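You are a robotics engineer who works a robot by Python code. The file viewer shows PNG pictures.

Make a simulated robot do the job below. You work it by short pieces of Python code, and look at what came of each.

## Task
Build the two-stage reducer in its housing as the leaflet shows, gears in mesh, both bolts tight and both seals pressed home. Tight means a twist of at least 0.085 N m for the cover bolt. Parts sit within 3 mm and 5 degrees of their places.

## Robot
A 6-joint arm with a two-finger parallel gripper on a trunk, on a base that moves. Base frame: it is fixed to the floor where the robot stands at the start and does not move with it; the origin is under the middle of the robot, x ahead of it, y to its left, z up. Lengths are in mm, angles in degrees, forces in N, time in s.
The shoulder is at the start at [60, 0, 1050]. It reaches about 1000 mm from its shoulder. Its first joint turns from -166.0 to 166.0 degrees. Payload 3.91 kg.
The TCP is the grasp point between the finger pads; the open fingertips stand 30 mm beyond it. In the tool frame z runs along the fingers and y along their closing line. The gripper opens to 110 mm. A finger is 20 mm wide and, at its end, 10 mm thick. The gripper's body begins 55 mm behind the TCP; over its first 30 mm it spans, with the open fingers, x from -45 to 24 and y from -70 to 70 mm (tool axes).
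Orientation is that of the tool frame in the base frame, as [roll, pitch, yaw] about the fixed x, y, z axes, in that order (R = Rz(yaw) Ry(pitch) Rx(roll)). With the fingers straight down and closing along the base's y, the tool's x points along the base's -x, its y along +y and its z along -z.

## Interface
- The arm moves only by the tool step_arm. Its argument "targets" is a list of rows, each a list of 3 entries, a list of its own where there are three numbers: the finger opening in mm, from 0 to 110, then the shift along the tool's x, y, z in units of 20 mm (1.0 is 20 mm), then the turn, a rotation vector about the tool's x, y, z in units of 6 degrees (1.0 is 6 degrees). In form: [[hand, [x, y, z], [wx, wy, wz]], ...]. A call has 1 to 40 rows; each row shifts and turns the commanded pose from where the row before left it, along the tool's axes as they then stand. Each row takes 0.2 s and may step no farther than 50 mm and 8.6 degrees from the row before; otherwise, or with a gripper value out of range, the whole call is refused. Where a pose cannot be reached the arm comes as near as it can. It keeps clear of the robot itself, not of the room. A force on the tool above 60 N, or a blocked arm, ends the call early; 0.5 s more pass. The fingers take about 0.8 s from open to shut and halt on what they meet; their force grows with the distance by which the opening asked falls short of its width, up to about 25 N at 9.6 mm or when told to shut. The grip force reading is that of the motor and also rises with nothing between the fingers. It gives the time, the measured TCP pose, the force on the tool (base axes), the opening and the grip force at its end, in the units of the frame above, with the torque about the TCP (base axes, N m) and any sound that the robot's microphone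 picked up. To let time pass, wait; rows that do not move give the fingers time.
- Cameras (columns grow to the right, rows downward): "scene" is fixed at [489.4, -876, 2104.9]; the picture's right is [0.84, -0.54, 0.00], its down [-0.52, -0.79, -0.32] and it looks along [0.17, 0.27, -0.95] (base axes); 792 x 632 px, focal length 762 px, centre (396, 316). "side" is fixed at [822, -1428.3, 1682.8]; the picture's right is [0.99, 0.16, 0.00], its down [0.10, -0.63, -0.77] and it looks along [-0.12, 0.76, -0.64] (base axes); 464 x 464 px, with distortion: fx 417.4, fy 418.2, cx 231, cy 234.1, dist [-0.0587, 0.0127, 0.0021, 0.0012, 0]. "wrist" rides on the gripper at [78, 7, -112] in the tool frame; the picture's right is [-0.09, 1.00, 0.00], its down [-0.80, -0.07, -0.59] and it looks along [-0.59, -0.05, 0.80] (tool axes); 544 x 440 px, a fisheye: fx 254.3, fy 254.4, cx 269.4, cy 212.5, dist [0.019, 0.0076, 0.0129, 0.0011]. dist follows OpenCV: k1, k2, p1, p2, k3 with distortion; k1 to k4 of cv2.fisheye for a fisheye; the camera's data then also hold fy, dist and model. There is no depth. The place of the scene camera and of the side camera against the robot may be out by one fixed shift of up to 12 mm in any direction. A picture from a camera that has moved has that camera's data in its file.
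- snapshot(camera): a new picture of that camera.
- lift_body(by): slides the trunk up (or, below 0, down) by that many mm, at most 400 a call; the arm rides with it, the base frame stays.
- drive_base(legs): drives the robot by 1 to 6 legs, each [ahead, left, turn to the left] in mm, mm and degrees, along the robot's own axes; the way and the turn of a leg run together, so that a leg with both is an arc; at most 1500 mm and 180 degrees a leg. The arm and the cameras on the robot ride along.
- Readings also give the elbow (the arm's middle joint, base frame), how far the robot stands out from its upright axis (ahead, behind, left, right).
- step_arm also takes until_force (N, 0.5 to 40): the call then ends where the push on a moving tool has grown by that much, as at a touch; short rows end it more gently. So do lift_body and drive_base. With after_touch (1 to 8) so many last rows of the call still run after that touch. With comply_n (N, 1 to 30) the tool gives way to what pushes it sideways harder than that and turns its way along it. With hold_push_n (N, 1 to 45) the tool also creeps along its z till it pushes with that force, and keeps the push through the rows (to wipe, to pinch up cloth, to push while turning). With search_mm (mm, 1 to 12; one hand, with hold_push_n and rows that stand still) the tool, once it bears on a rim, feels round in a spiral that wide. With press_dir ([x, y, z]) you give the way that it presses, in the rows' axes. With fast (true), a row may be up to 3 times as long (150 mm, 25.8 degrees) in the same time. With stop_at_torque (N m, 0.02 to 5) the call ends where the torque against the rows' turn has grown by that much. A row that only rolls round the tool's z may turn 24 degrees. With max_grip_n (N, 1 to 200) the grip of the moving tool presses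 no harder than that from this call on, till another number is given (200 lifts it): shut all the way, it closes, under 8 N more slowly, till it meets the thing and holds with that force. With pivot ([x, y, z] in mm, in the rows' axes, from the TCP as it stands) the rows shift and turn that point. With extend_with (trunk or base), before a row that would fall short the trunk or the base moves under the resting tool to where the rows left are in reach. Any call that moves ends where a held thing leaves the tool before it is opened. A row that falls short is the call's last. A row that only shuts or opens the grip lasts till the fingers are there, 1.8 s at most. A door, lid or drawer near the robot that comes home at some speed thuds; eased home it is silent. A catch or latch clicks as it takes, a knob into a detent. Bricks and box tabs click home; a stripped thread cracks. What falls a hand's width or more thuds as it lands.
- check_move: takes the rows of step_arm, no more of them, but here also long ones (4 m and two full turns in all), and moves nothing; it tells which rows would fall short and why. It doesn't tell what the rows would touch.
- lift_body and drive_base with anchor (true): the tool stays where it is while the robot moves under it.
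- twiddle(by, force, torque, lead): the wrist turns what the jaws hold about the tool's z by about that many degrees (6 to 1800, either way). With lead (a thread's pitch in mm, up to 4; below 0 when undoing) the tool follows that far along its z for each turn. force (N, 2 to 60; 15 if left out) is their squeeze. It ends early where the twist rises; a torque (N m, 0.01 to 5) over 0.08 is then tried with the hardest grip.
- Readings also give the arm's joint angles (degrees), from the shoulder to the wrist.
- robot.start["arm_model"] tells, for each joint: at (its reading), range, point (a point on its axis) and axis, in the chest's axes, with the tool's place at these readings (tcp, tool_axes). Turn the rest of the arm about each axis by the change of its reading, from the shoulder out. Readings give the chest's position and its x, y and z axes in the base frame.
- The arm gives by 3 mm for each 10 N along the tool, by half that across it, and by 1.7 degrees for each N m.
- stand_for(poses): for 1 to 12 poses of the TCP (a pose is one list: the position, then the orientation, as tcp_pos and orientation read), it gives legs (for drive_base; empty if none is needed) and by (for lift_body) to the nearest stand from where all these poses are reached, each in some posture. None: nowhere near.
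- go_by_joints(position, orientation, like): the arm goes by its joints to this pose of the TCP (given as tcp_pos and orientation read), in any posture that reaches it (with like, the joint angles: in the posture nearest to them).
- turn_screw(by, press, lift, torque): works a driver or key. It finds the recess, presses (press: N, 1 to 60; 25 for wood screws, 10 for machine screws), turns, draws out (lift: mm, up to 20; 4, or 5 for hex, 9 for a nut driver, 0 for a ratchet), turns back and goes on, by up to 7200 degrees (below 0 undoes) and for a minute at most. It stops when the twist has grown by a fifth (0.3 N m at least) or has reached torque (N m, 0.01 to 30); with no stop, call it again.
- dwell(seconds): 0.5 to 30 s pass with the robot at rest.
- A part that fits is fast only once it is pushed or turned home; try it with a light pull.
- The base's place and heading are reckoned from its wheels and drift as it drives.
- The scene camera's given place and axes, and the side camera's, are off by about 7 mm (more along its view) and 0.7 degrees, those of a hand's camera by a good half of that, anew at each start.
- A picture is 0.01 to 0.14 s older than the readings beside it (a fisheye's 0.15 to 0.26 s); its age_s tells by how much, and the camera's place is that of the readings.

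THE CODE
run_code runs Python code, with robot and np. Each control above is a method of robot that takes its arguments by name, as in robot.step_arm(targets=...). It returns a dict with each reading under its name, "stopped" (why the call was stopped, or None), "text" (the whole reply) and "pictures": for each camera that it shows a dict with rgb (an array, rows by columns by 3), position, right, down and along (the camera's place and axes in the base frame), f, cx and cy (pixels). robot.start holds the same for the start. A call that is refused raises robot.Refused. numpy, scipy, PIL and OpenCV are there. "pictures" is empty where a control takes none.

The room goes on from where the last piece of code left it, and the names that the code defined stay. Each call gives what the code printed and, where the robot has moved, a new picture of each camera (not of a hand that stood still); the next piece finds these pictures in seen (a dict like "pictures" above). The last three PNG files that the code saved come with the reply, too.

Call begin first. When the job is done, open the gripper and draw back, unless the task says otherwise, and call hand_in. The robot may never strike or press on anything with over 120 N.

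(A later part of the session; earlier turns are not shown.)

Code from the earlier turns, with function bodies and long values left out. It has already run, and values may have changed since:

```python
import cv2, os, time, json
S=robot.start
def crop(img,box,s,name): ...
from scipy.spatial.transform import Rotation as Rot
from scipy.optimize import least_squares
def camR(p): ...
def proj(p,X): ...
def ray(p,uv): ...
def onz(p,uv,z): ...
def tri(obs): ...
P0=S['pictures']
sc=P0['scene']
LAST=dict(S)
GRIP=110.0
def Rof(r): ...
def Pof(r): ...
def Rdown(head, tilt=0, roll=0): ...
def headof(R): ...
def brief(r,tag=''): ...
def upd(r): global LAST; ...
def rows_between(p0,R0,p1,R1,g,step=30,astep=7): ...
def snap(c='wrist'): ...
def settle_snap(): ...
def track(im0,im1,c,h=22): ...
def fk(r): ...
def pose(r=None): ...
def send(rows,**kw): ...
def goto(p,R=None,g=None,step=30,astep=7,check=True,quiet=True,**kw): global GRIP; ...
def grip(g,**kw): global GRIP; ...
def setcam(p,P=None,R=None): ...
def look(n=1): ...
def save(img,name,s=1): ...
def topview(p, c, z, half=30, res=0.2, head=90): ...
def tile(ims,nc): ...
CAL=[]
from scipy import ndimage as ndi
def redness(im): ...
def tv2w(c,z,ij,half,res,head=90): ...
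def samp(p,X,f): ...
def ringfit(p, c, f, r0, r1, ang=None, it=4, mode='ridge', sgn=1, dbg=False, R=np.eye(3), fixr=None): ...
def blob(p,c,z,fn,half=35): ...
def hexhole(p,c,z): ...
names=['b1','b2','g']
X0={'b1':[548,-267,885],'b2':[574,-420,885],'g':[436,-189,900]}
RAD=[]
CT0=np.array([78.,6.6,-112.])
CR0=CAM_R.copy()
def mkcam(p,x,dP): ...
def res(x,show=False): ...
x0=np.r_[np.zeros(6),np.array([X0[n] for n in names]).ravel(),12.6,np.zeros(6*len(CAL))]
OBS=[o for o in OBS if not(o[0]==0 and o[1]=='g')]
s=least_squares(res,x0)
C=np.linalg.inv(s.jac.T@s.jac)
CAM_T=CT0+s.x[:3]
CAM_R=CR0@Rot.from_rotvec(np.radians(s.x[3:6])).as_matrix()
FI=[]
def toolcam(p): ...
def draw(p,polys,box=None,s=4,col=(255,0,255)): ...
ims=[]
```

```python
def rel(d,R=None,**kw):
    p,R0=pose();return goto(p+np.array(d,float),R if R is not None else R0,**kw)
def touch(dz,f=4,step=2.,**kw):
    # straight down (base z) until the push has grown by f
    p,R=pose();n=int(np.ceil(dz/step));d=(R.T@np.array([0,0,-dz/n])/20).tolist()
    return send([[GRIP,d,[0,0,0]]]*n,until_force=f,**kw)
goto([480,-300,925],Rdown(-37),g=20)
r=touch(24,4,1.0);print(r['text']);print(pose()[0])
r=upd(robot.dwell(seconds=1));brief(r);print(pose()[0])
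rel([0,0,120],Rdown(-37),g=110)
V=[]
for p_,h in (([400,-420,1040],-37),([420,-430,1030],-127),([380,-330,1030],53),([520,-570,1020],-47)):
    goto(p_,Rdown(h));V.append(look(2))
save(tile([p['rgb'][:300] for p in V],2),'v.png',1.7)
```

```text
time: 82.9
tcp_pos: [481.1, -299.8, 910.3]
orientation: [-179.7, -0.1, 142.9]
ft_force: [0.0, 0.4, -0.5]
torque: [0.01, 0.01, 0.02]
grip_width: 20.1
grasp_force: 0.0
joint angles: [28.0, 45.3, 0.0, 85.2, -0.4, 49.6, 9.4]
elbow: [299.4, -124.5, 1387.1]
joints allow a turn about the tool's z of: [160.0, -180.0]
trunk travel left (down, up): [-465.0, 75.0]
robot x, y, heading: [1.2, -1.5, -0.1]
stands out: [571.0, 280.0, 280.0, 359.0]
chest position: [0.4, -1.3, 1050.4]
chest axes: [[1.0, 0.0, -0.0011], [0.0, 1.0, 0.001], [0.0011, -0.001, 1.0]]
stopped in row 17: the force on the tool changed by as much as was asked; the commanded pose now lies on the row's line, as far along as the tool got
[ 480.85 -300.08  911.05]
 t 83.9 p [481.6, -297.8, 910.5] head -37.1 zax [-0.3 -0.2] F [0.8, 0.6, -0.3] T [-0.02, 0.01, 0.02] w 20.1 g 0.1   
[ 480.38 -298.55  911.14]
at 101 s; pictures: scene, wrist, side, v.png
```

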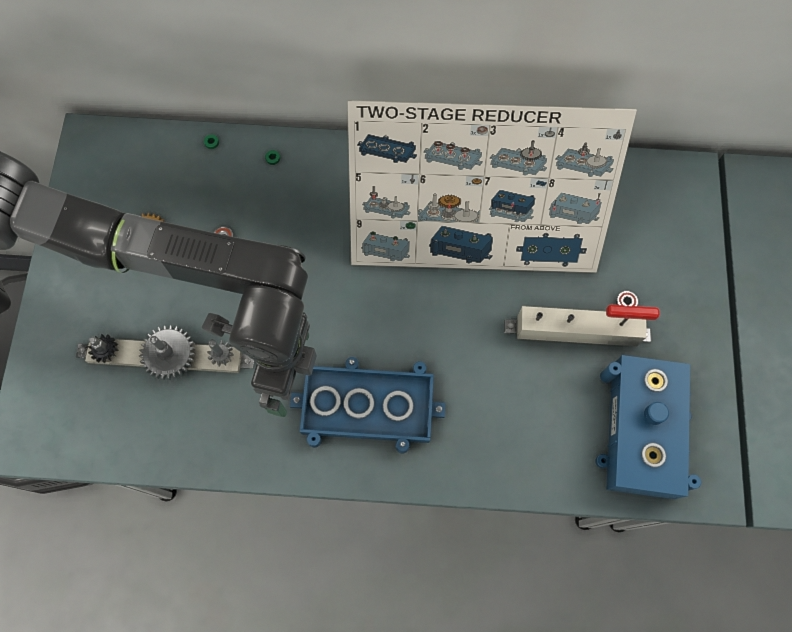

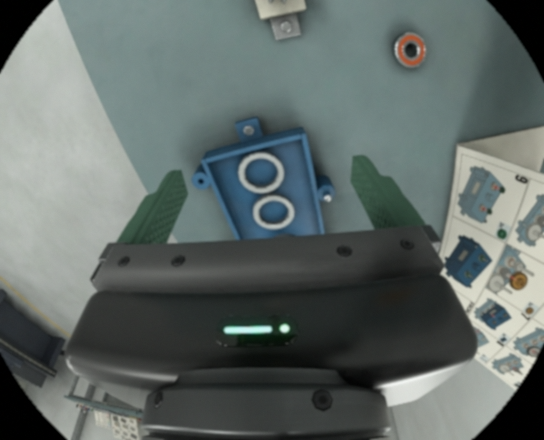

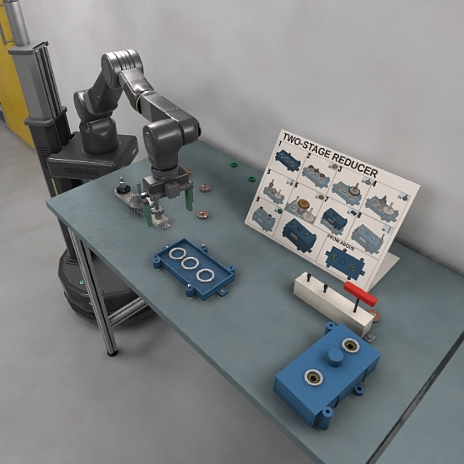

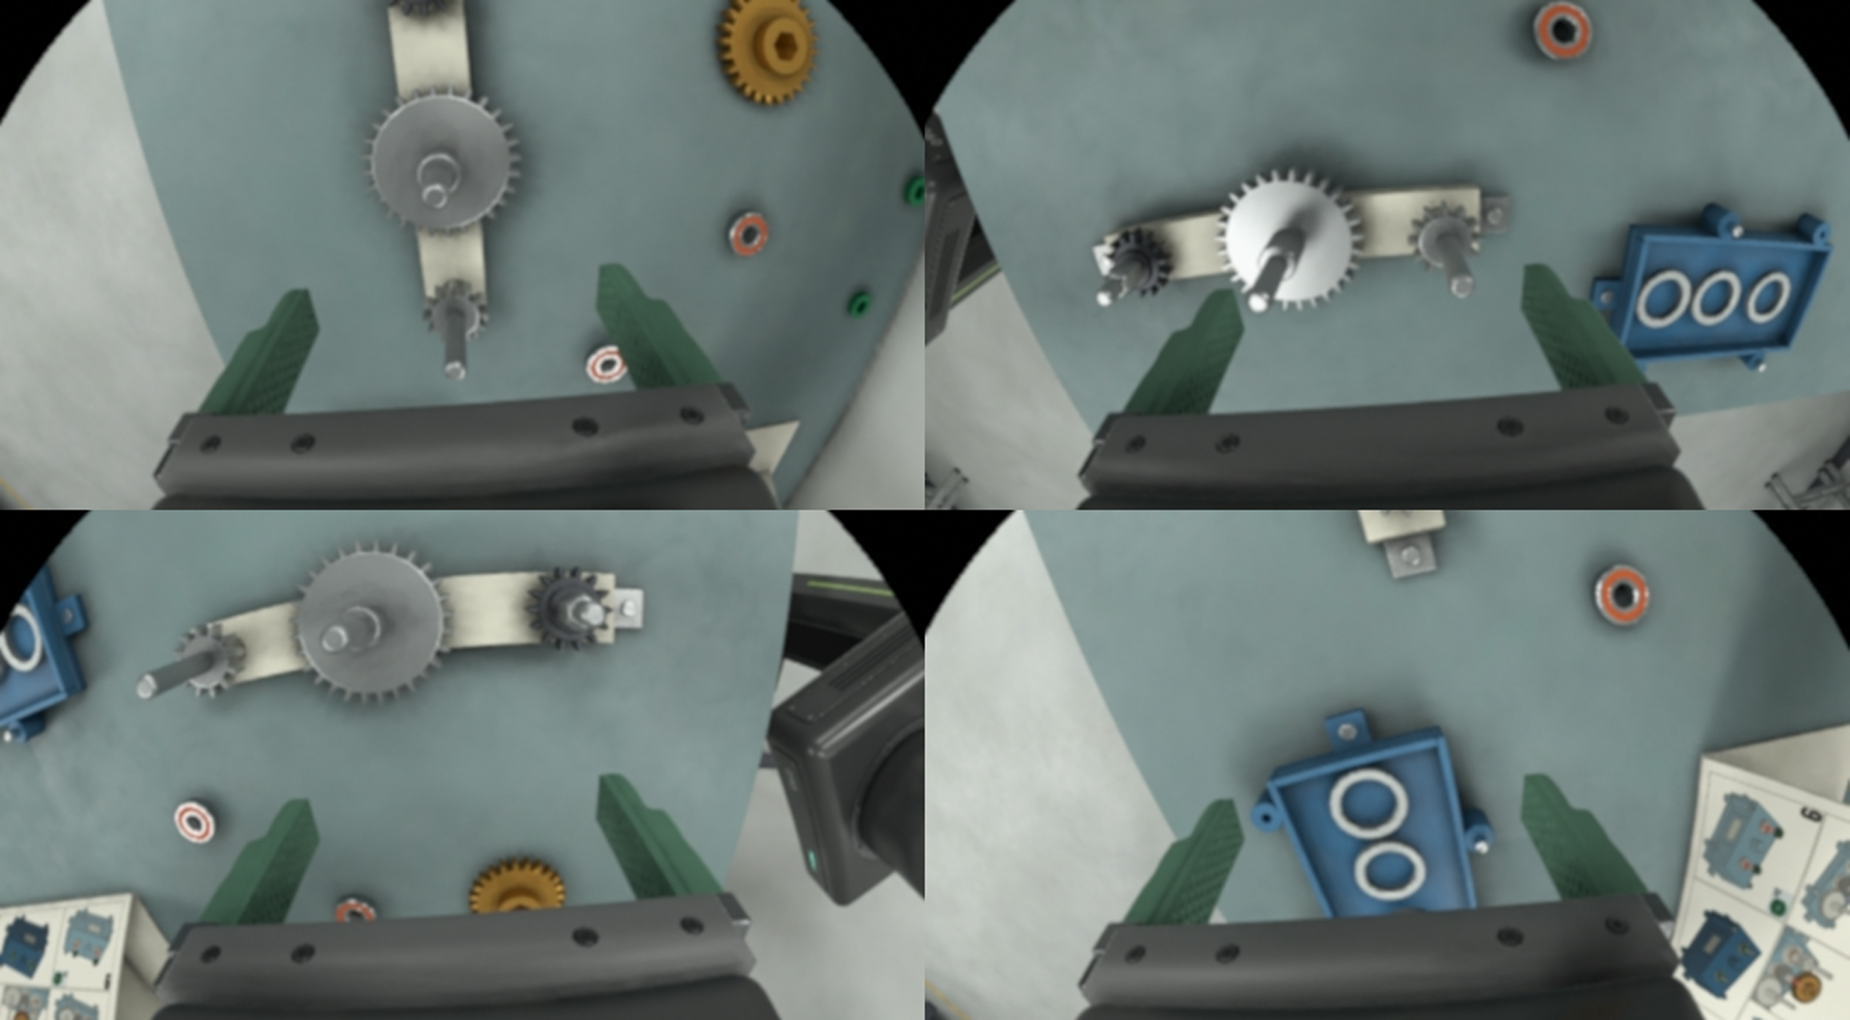

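```python
ZT=880.5
def tp(k,x,y):  # tile coords -> picture coords
    return V[k],((x+.5)/1.7-.5-544*(k%2),(y+.5)/1.7-.5-300*(k//2))
M={}
M['out']=tri([tp(0,435,195),tp(1,1259,301),tp(2,335,638)]);M['inp']=tri([tp(0,455,370),tp(1,1462,287),tp(2,147,686)]);M['mid']=tri([tp(1,1104,297),tp(2,591,615)])
M['r1']=tri([tp(1,1665,298),tp(3,1368,804)]);M['r2']=tri([tp(1,1717,297),tp(3,1390,870)])
for k,v in M.items(): print(k,v)
e1=onz(*tp(0,110,30),ZT);e2=onz(*tp(0,225,365),ZT);e3=onz(*tp(3,1026,515),ZT);e4=onz(*tp(3,1178,843),ZT);e5=onz(*tp(1,1840,393),ZT)
print(e1,e2,e3,e4,e5)
print('left edge',onz(*tp(2,798,515),ZT),onz(*tp(2,728,860),ZT))
a=np.arctan2(*(e4-e1)[1::-1]);print(np.degrees(a))
# seals
for nm,c in (('s1',(617,-85)),('s2',(695,-170))):
    ob=[]
    for i,p in enumerate(CAL):
        uv=proj(p,[*c,888])[0]
        if not(15<uv[1]<150 or (uv[1]<215 and (uv[0]<100 or uv[0]>440))) or not 20<uv[0]<524: continue
        c1,ar=blob(p,c,888,lambda im:(im[...,1].astype(int)-im[...,0]>45),40)
        if ar>200: ob.append((p,proj(p,c1)[0]))
    print(nm,len(ob),tri(ob));M[nm]=tri(ob)
```

```text
out (array([ 372.09, -405.48,  979.14]), [array([-0.7,  0.2]), array([-0.4, -0.5]), array([-0.3,  0.2])])
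inp (array([ 443.24, -459.73,  979.65]), [array([-0.5,  0.2]), array([-0.7, -1. ]), array([-0.7,  0. ])])
mid (array([ 290.06, -342.59,  952.8 ]), [array([-0.2, -0.1]), array([-0.2, -0.2])])
r1 (array([ 545.76, -611.89,  895.43]), [array([-0.3,  0.1]), array([0.3, 0.3])])
r2 (array([ 587.75, -642.67,  896.79]), [array([-0.3,  0.1]), array([0.3, 0.3])])
[ 142.6  -489.13  880.5 ] [ 361.63 -654.93  880.5 ] [ 258.14 -576.72  880.5 ] [ 454.96 -728.17  880.5 ] [ 746.23 -954.19  880.5 ]
left edge [ 114.97 -301.94  880.5 ] [280.48 -91.11 880.5 ]
-37.42672728396079
s1 7 (array([623.71, -88.34, 886.28]), [array([ 0., -0.]), array([0. , 0.4]), array([-0.1,  0.4]), array([0.6, 0.1]), array([-0.2, -0.5]), array([-0.1, -0.2]), array([-0. , -0.2])])
s2 2 (array([ 699.32, -177.16,  887.29]), [array([-0.7,  0.1]), array([0.5, 0. ])])
at 101 s; pictures: none, as the robot has not moved
```

```python
HU=-37.5;U=np.array([np.cos(np.radians(HU)),np.sin(np.radians(HU)),0]);W=np.array([-U[1],U[0],0])
def uvz(X): X=np.array(X);return np.stack([X@U,X@W,X[...,2]],-1)
def xyz(u,v,z): return u*U+v*W+np.array([0,0,z])
w0=dict(P0['wrist']);w0['r']={k:v for k,v in S.items() if k!='pictures'};setcam(w0)
print('floor line',uvz(onz(w0,[(331,1),(279,76)],0)))
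print('back edge',uvz(onz(w0,[(291,118),(250,176),(215,237)],ZT)))
print('scene floor line',uvz(onz(sc,[(5,256),(28,257)],0)))
print('scene back edge',uvz(onz(sc,[(66,114),(340,130),(719,152)],ZT)))
goto(xyz(600,200,1040),Rdown(52.5-60));goto(xyz(600,230,1000),Rdown(52.5))
p=look(2);save(p['rgb'],'w.png',2)
print(uvz(pose()[0]),LAST['joint angles'])
```

```text
floor line [[-181.28  368.04    0.  ]
 [ 277.43  374.76    0.  ]]
back edge [[269.17 349.95 880.5 ]
 [408.03 348.64 880.5 ]
 [591.66 358.71 880.5 ]]
scene floor line [[-317.02  408.48    0.  ]
 [-247.59  410.72    0.  ]]
scene back edge [[ 244.75  362.73  880.5 ]
 [ 757.07  368.9   880.5 ]
 [1452.82  377.57  880.5 ]]
[600.86 228.44 999.86] [12.1, 44.8, 0.0, 67.6, 0.3, 67.7, -64.8]
at 106 s; pictures: scene, wrist, side, w.png
```

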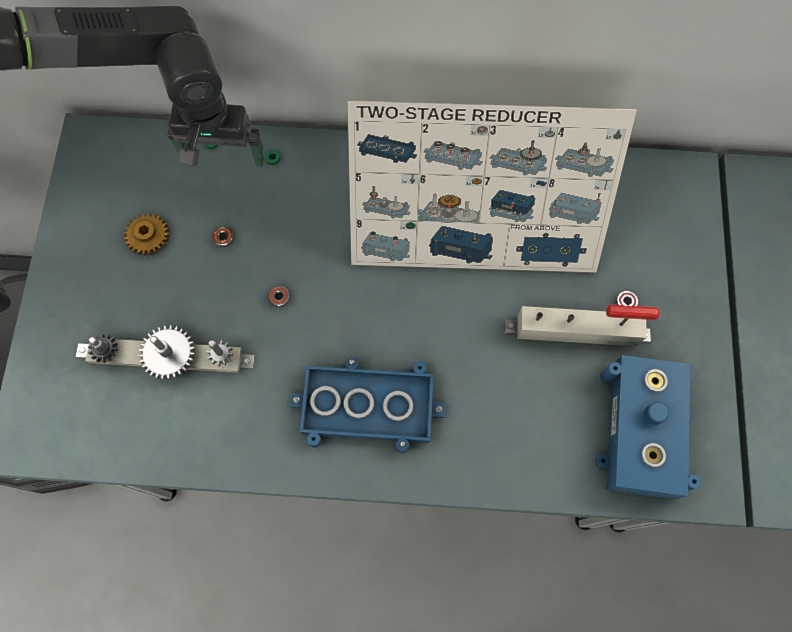

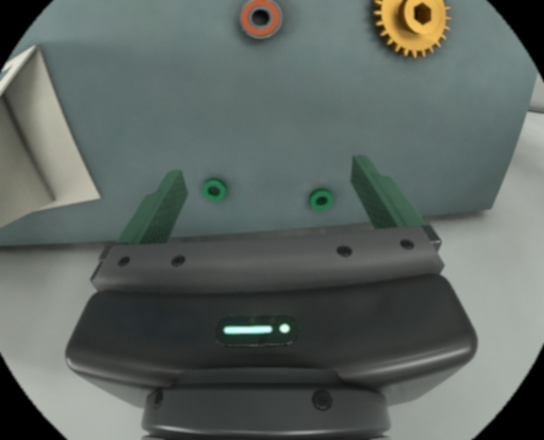

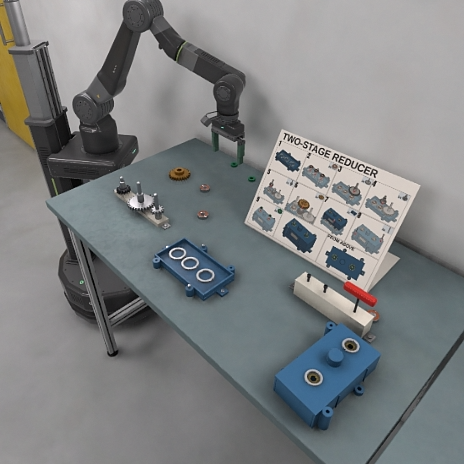

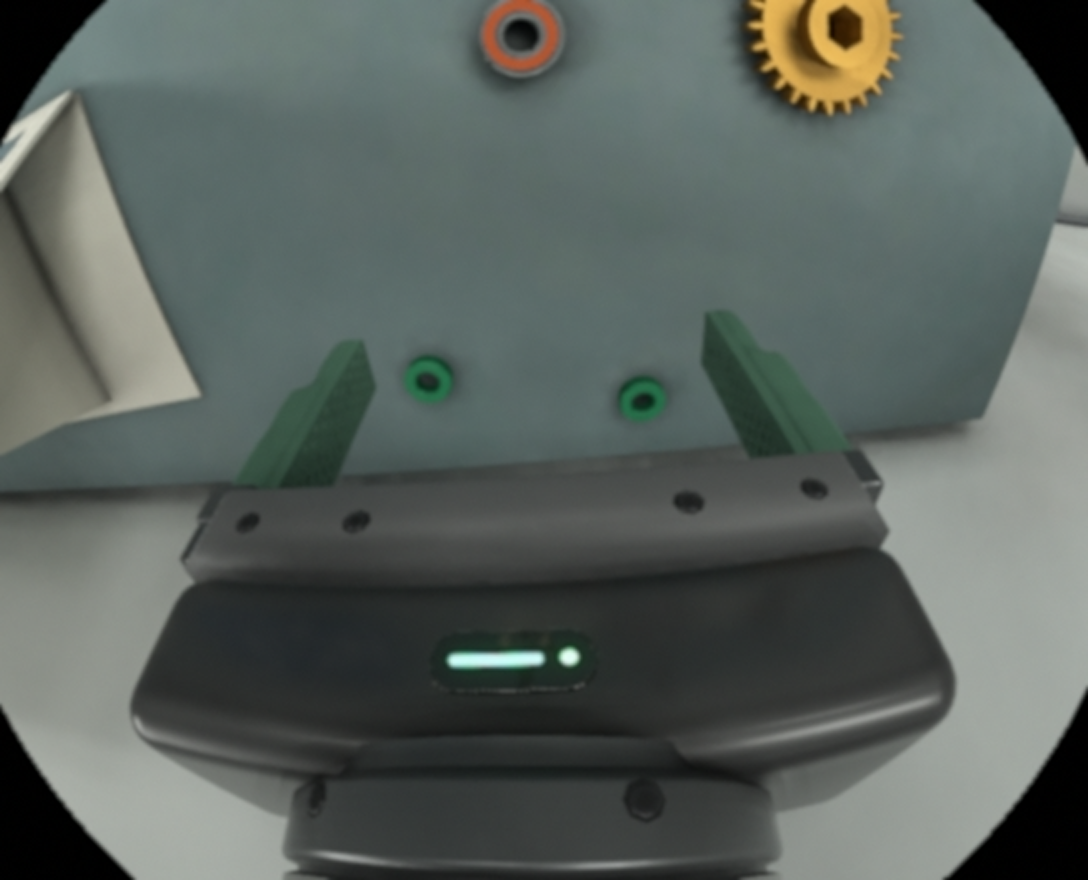

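```python
print('back',uvz(onz(p,[(491,208.5),(2,246),(250,233)],ZT)),'floor',uvz(onz(p,[(530,110.5),(543,112)],0)))
def green(im): f=im.astype(np.float32);return f[...,1]-f[...,0]
SV=[p]
goto(xyz(548,290,945),Rdown(52.5,10),g=50);SV.append(look(3))
goto(xyz(662,275,945),Rdown(52.5,10),g=50);SV.append(look(3))
save(tile([topview(SV[1],M['s1'][0],888,20,0.08,52.5),topview(SV[2],M['s2'][0],888,20,0.08,52.5),topview(SV[0],M['s1'][0],888,20,0.08,52.5),topview(CAL[14],M['s1'][0],888,20,0.08,52.5)],4),'v.png')
```

```text
back [[ 271.94  350.86  880.5 ]
 [1144.67  358.55  880.5 ]
 [ 632.35  355.37  880.5 ]] floor [[ -964.69   374.77     0.  ]
 [-1104.31   371.27     0.  ]]
at 110 s; pictures: scene, wrist, side, v.png
```

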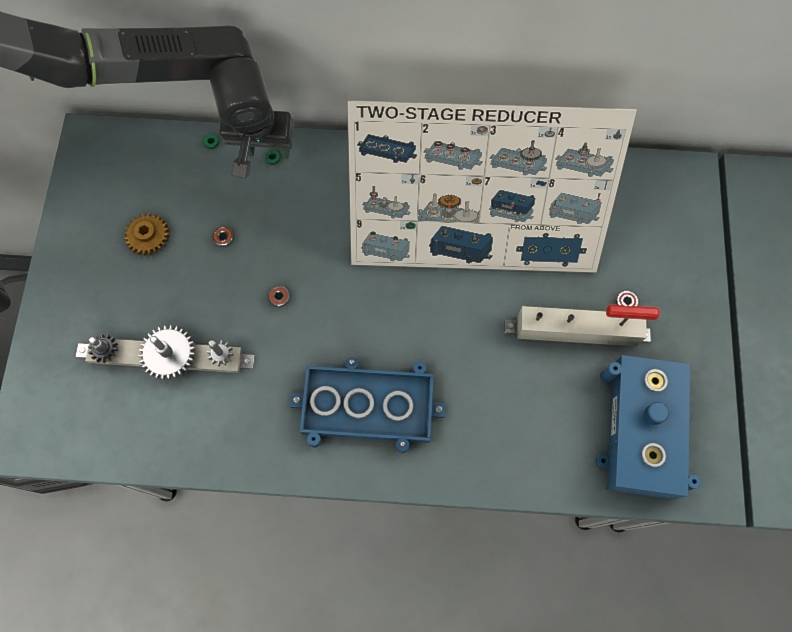

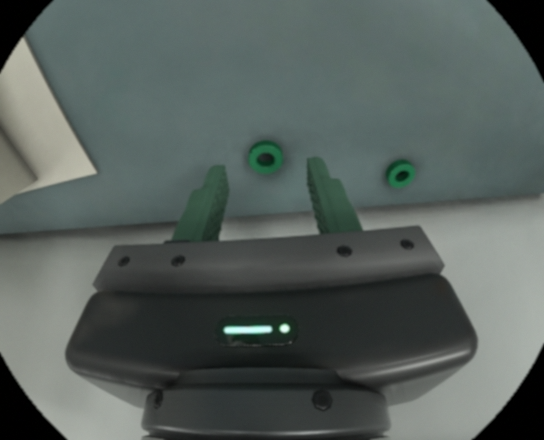

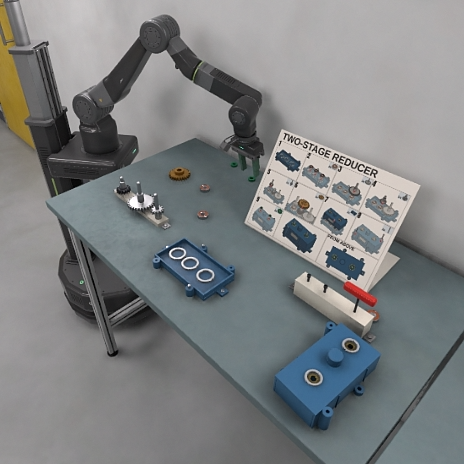

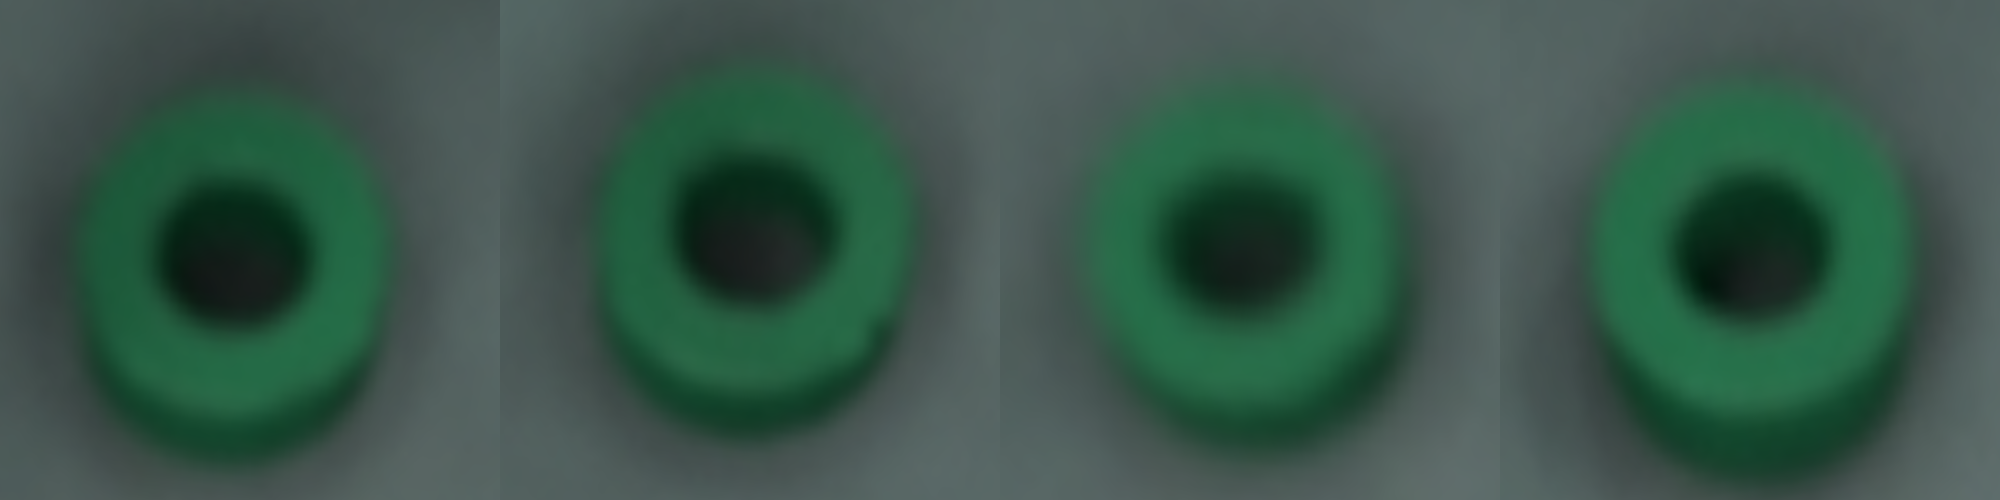

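```python
def gch(p): return p['rgb'][...,1].astype(np.float32)
def gray(p): return p['rgb'].astype(np.float32).mean(2)
def sealfit(p,c): return ringfit(p,c,gch(p),3.5,9.5,mode='edge',sgn=1)
ob=[]
for q in (SV[0],SV[1],SV[2],CAL[14],CAL[9]):
    c,rad,e=sealfit(q,[*M['s1'][0][:2],888]);print(c,rad,e);ob.append((q,proj(q,c)[0]))
print(tri(ob));M['s1']=tri(ob)
ZS=M['s1'][0][2]
c2=sealfit(SV[2],[*M['s2'][0][:2],ZS])[0];c1=sealfit(SV[1],[*M['s1'][0][:2],ZS])[0];print(c1,c2)
R=Rdown(52.5,10)
def tcp_for(tip,R,d=30): return np.array(tip,float)-R[:,2]*d
tip=np.array([c2[0],c2[1],ZT+2.8])
goto(tcp_for(tip+[0,0,12],R),R,g=44,step=10)
goto(tcp_for(tip,R),R,step=3,until_force=5);brief(LAST);print(pose()[0]-tcp_for(tip,R))
p=look();print(sealfit(p,[*c2[:2],ZS]),p['P']+30*p['R'][:,2])
save(p['rgb'][100:260,170:370],'w.png',5)
```

```text
[623.57 -87.66 888.  ] 5.893645408708401 0.2222876004375096
[622.47 -87.93 888.  ] 6.088948205322809 0.09768804434068601
[624.39 -87.79 888.  ] 5.879531234084845 0.1139491421923351
[623.92 -88.44 888.  ] 6.076188825246552 0.09553353750819671
[624.08 -88.41 888.  ] 6.198548803290999 0.07507956615576994
(array([623.82, -87.87, 887.72]), [array([-0.3, -0.1]), array([-1.3,  0.8]), array([ 0.4, -0.6]), array([ 0.2, -0.5]), array([ 0.3, -0.8])])
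[622.61 -87.78 887.72] [ 700.71 -175.96  887.72]
 t 112.1 p [697.9, -180.3, 912.6] head 53.0 zax [6. 8.] F [0.0, 0.2, 0.2] T [0.0, 0.04, -0.03] w 44.3 g 0.1   
[ 0.94 -0.25  0.79]
(array([ 700.63, -175.8 ,  887.72]), np.float64(6.36635328717855), 0.13253258989554073) [ 701.51 -176.12  884.12]
at 113 s; pictures: scene, wrist, side, w.png
```

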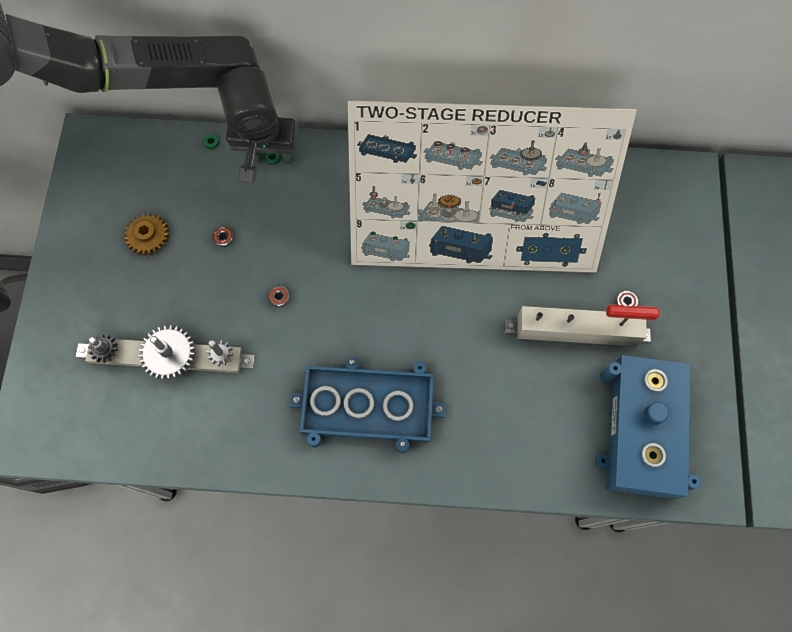

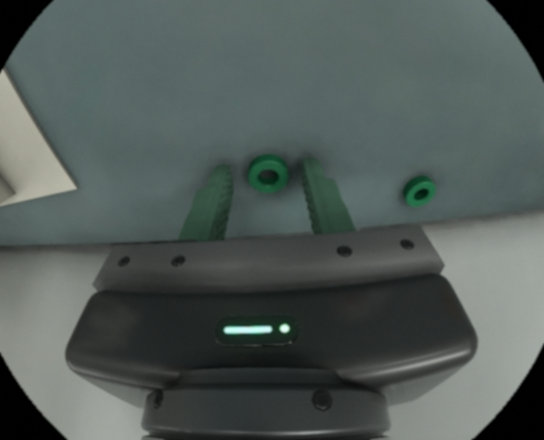

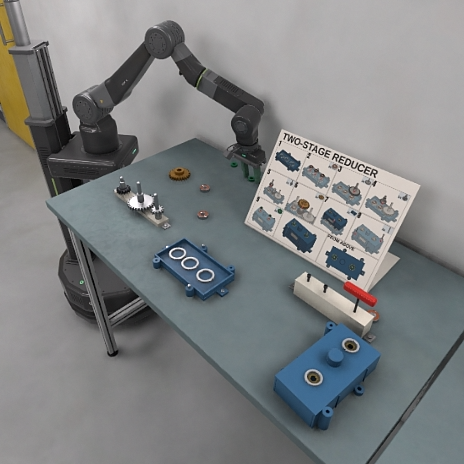

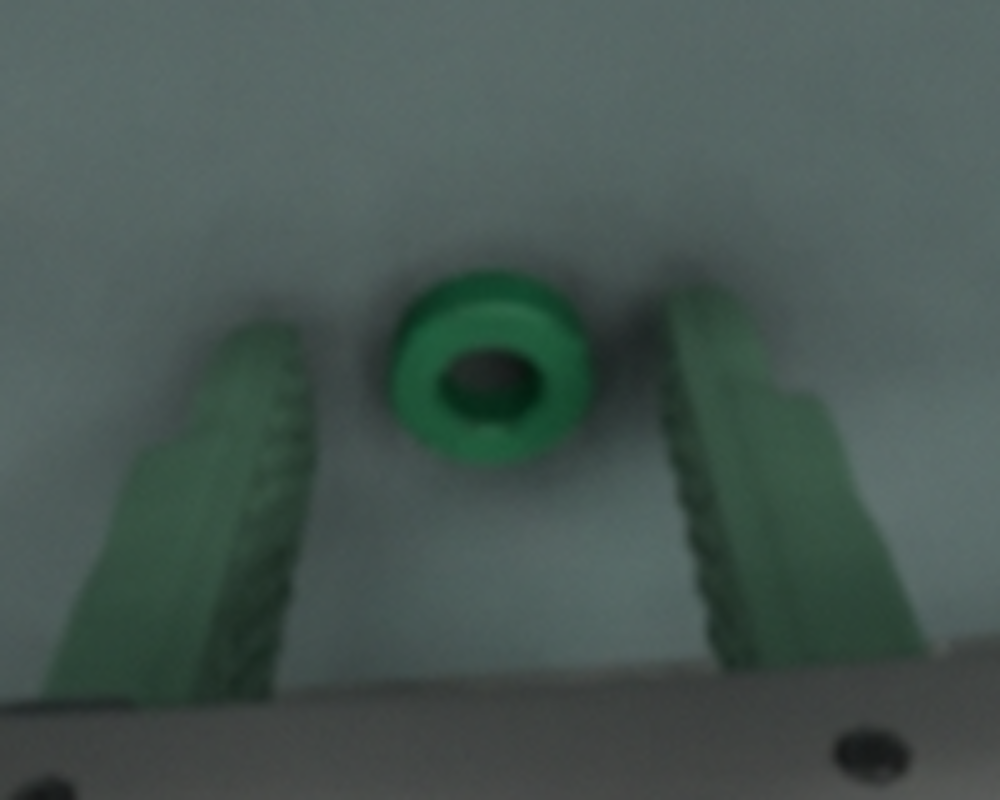

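```python
rel([0,0,-1.0]);print(pose()[0]+30*pose()[1][:,2])
r=grip(0,max_grip_n=12);brief(r)
r=upd(robot.dwell(seconds=0.5));brief(r)
zg=pose()[0][2]
rel([0,0,30],step=8);brief(LAST)
p=look();save(p['rgb'][100:260,170:370],'w.png',4)
```

```text
[ 701.39 -177.04  883.13]
 t 115.4 p [697.6, -180.2, 912.6] head 53.0 zax [6. 8.] F [0.6, 0.9, 0.4] T [0.01, -0.02, 0.01] w 24.9 g 11.9   
 t 115.9 p [697.7, -180.2, 912.6] head 53.0 zax [6. 8.] F [0.4, 0.0, -0.3] T [0.03, 0.01, 0.05] w 24.9 g 12.0   
 t 117.2 p [697.9, -180.6, 943.1] head 53.0 zax [6. 8.] F [-0.2, -0.1, -1.0] T [0.03, -0.02, 0.06] w 24.9 g 12.2
at 118 s; pictures: scene, wrist, side, w.png
```

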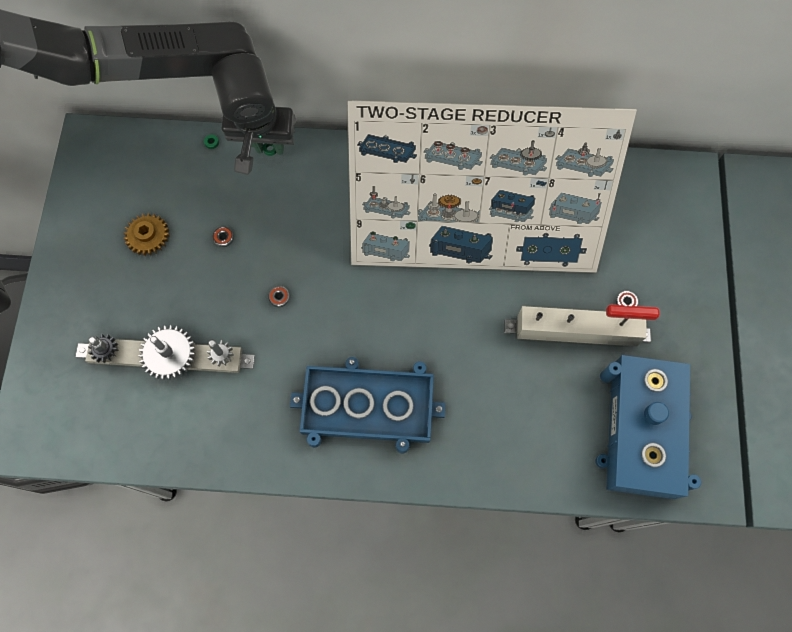

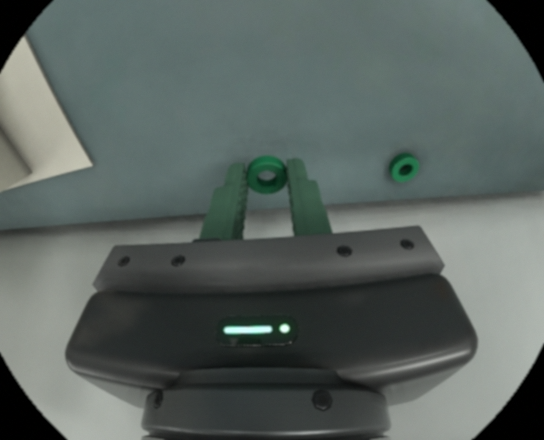

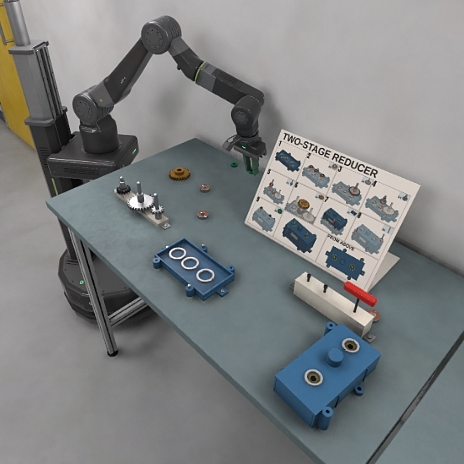

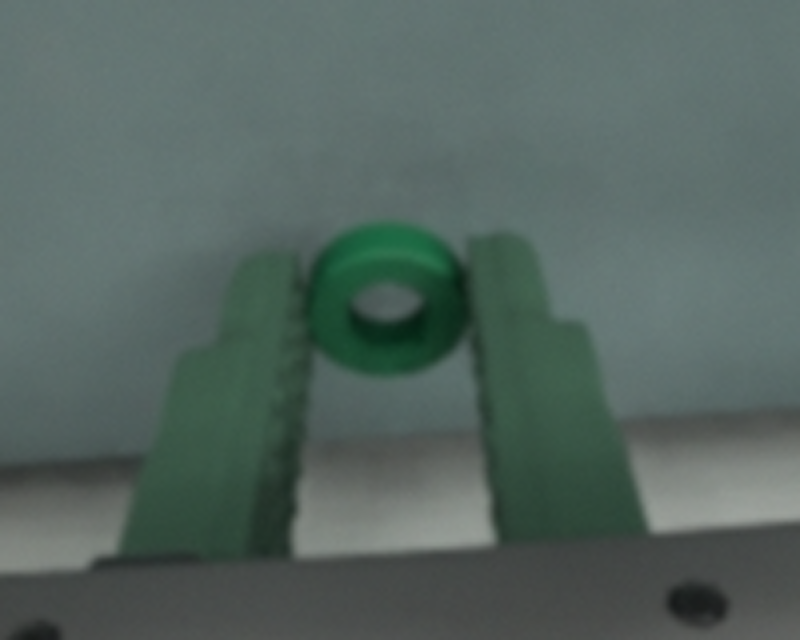

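```python
def setdown(u,v,R,zg,open_to=44):
    goto(xyz(u,v,zg+45),R,step=25);goto(xyz(u,v,zg+5),R,step=10)
    r=touch(8,3,1.0);brief(r,'touch');print(pose()[0][2]-zg)
    grip(open_to);rel([0,0,45],step=12)
setdown(630,15,R,zg)
goto(tcp_for([c1[0],c1[1],ZT+45],R),R,g=44,step=25)
p=look();c1=sealfit(p,[*c1[:2],ZS])[0];print(c1)
tip=np.array([c1[0],c1[1],ZT+2.5])
goto(tcp_for(tip+[0,0,12],R),R,step=10)
goto(tcp_for(tip,R),R,step=3,until_force=5);brief(LAST);print(pose()[0]-tcp_for(tip,R))
p=look();print(sealfit(p,[*c1[:2],ZS]),p['P']+30*p['R'][:,2])
r=grip(0,max_grip_n=12);brief(r)
zg=pose()[0][2]
rel([0,0,30],step=8);brief(LAST)
assert 23<LAST['grip_width']<27
setdown(550,15,R,zg)
```

```text
touch t 123.6 p [511.8, -371.1, 912.2] head 52.6 zax [6.  7.8] F [-0.6, 0.3, 0.8] T [-0.01, 0.01, 0.03] w 24.9 g 12.4 STOP: stopped in row 8: the force on the tool changed by as much as was asked; the commanded pose now lies on the row's line, as far along as the tool got 
-0.806247161682677
[623.11 -87.72 887.72]
 t 132.0 p [621.0, -92.4, 912.6] head 52.3 zax [5.9 7.9] F [0.4, 0.6, 0.3] T [-0.03, -0.04, 0.01] w 44.1 g 0.0   
[ 1.01 -0.36  0.33]
(array([623.15, -87.89, 887.72]), np.float64(6.25578645650549), 0.11867853148360519) [624.1  -88.1  883.33]
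 t 134.8 p [621.1, -92.5, 912.7] head 52.3 zax [6.1 8. ] F [-0.3, 0.8, 0.6] T [-0.01, 0.01, 0.03] w 24.7 g 12.4   
 t 136.0 p [621.6, -92.0, 943.2] head 52.3 zax [6.2 8. ] F [-0.5, 0.1, -0.5] T [0.03, 0.02, -0.02] w 24.7 g 11.9   
touch t 141.8 p [444.6, -322.0, 913.1] head 52.4 zax [6.2 7.6] F [0.3, 0.9, 1.6] T [-0.02, 0.0, 0.01] w 24.7 g 12.3 STOP: stopped in row 5: the force on the tool changed by as much as was asked; the commanded pose now lies on the row's line, as far along as the tool got 
0.5366256509703362
at 144 s; pictures: scene, wrist, side
```

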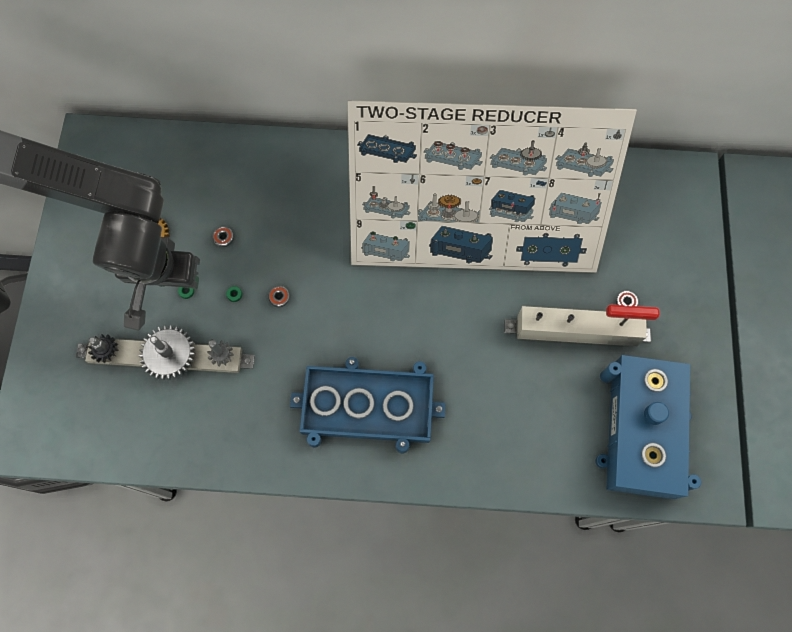

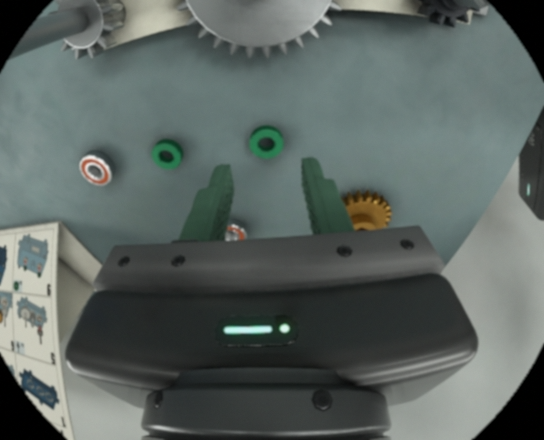

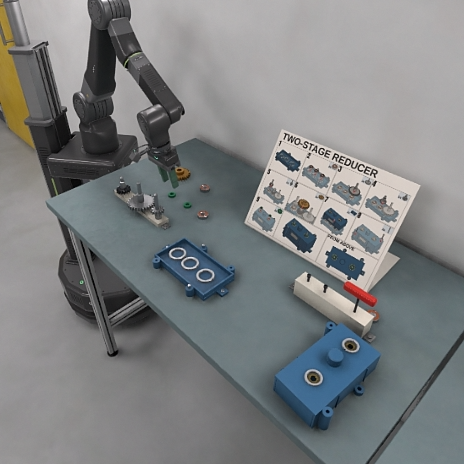

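```python
rel([0,0,120]);goto([400,-150,1200],Rdown(0),g=110)
ims=[]
for ang in (-60,-110):
    a0=headof(pose()[1])
    for a in np.linspace(a0,ang,4)[1:]:
        goto([60+400*np.cos(np.radians(min(a,-20))),400*np.sin(np.radians(min(a,-20))),1220],Rdown(a))
    goto(pose()[0],Rdown(ang,35));q=look();ims.append(q)
    goto(pose()[0],Rdown(ang))
def floormap(ps,z=0):
    uu,vv=np.meshgrid(np.arange(-1200,2000,4.),np.arange(500,-2000,-4.));X=uu[...,None]*U+vv[...,None]*W+[0,0,z]
    out=[]
    for p in ps:
        uv=proj(p,X.reshape(-1,3)).reshape(*uu.shape,2).astype(np.float32);im=cv2.remap(p['rgb'],uv[...,0],uv[...,1],cv2.INTER_LINEAR)
        for (u,v) in ((0,0),(-80,-150),(-80,-700),(860,-700),(860,-600)): cv2.circle(im,(int((u+1200)/4),int((500-v)/4)),70,(255,0,0),1)
        out.append(im)
    return tile(out,2)
save(floormap(ims),'v.png');save(tile([q['rgb'] for q in ims],2),'w.png',1.5)
```

```text
at 164 s; pictures: scene, wrist, side, v.png, w.png
```

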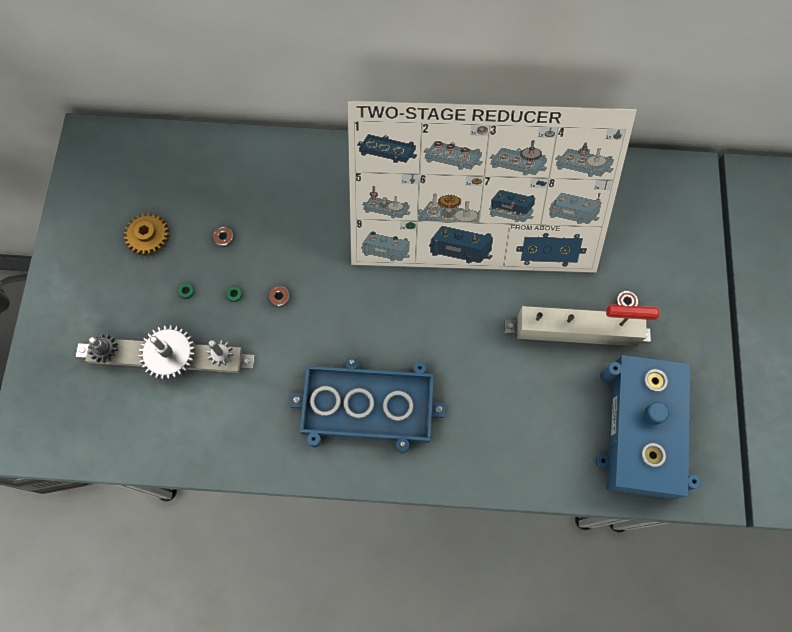

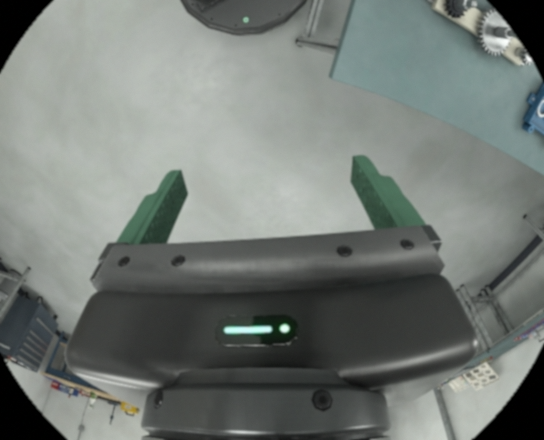

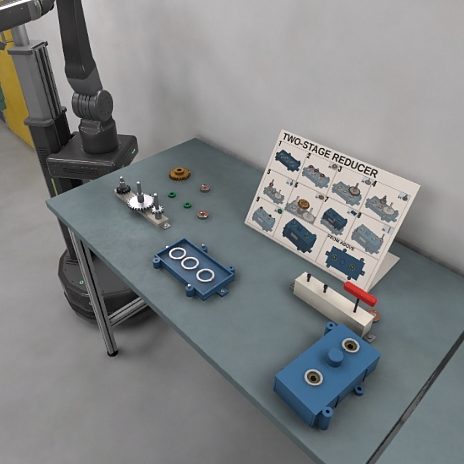

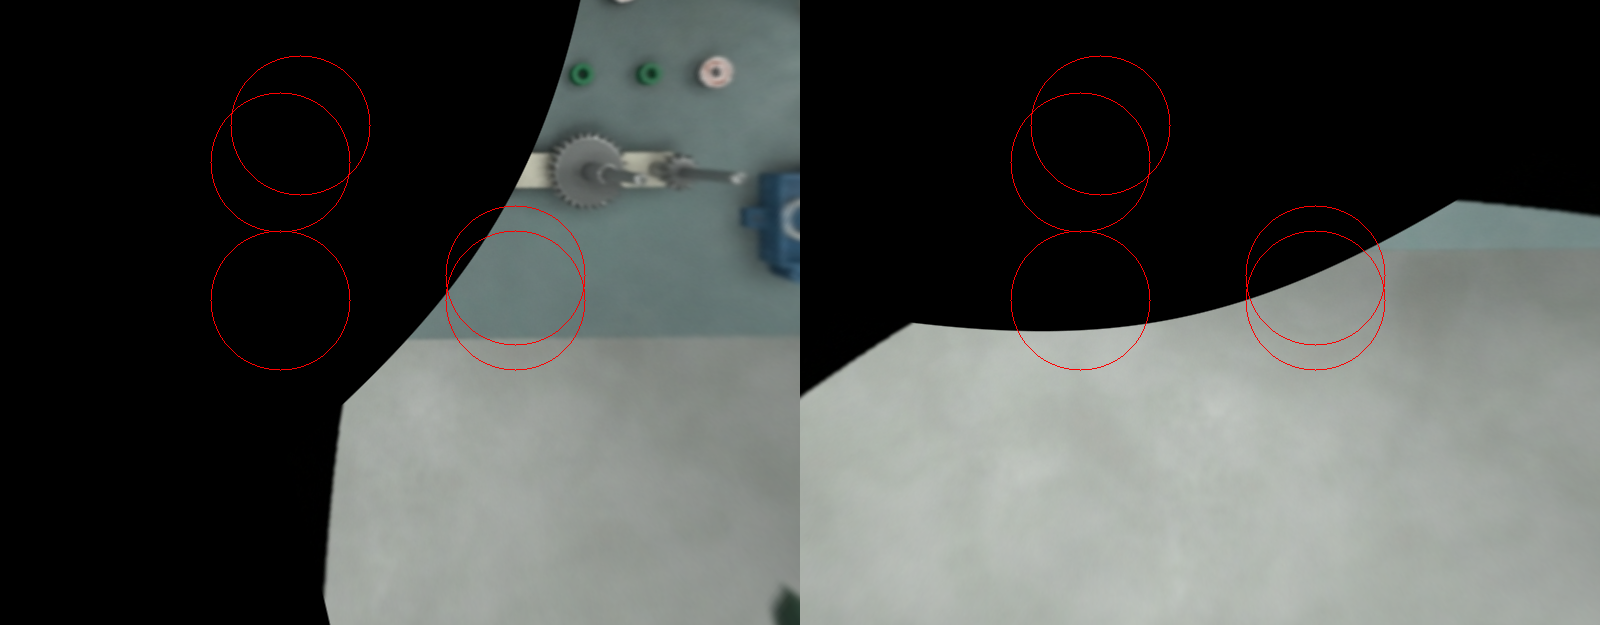

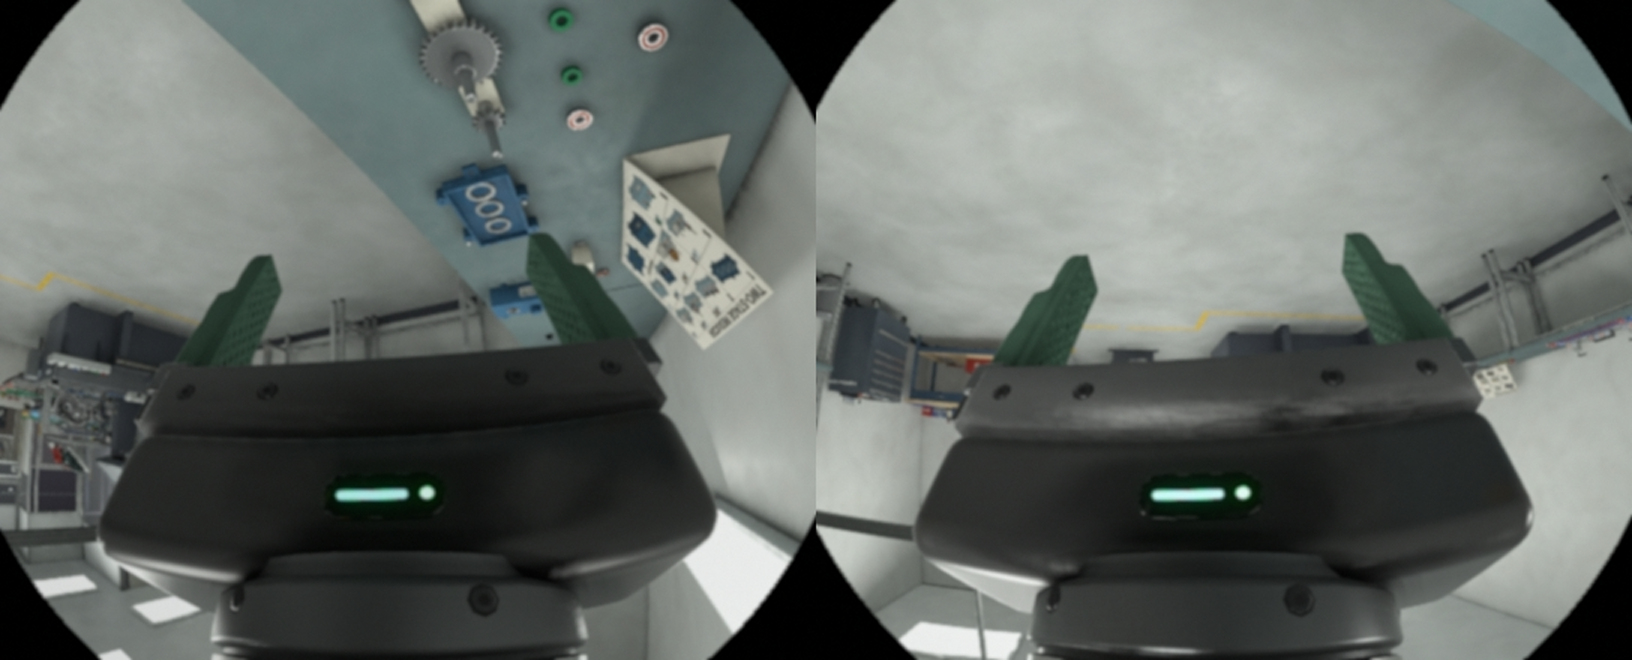

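```python
for a in (-80,-50,-25,0):
    goto([60+350*np.cos(np.radians(a)),350*np.sin(np.radians(a)),1200],Rdown(a))
r=upd(robot.drive_base(legs=[[-150,0,0]]));print(r['stopped'],r['robot x, y, heading'])
assert not r['stopped']
r=upd(robot.drive_base(legs=[[-384,-500,0],[0,0,52.5]]));print(r['stopped'],r['robot x, y, heading'])
assert not r['stopped']
b=np.array([*r['robot x, y, heading'][:2],0]);print(uvz(b))
r=upd(robot.drive_base(legs=[[0,-(860-b@U),0]]));print(r['text'])
b=np.array([*r['robot x, y, heading'][:2],0]);print(uvz(b))
```

```text
None [-149.5, -0.0, -0.3]
None [-528.6, -489.8, 52.8]
[-121.2  -710.38    0.  ]
time: 184.6
tcp_pos: [491.9, -748.5, 1201.3]
orientation: [179.8, 0.1, -127.1]
ft_force: [0.9, -0.8, -1.0]
torque: [0.01, 0.03, -0.05]
grip_width: 110.0
grasp_force: 0.1
joint angles: [-10.8, 5.1, 0.0, 89.1, 0.2, 85.8, 10.6]
elbow: [276.3, -1039.8, 1483.8]
trunk travel left (down, up): [-465.0, 75.0]
robot x, y, heading: [247.4, -1074.1, 52.9]
stands out: [455.0, 280.0, 280.0, 280.0]
chest position: [245.9, -1076.9, 1050.1]
chest axes: [[0.6042, 0.7968, -0.0002], [-0.7968, 0.6042, -0.0004], [-0.0001, 0.0004, 1.0]]
[ 850.15 -701.53    0.  ]
at 185 s; pictures: scene, wrist, side
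```

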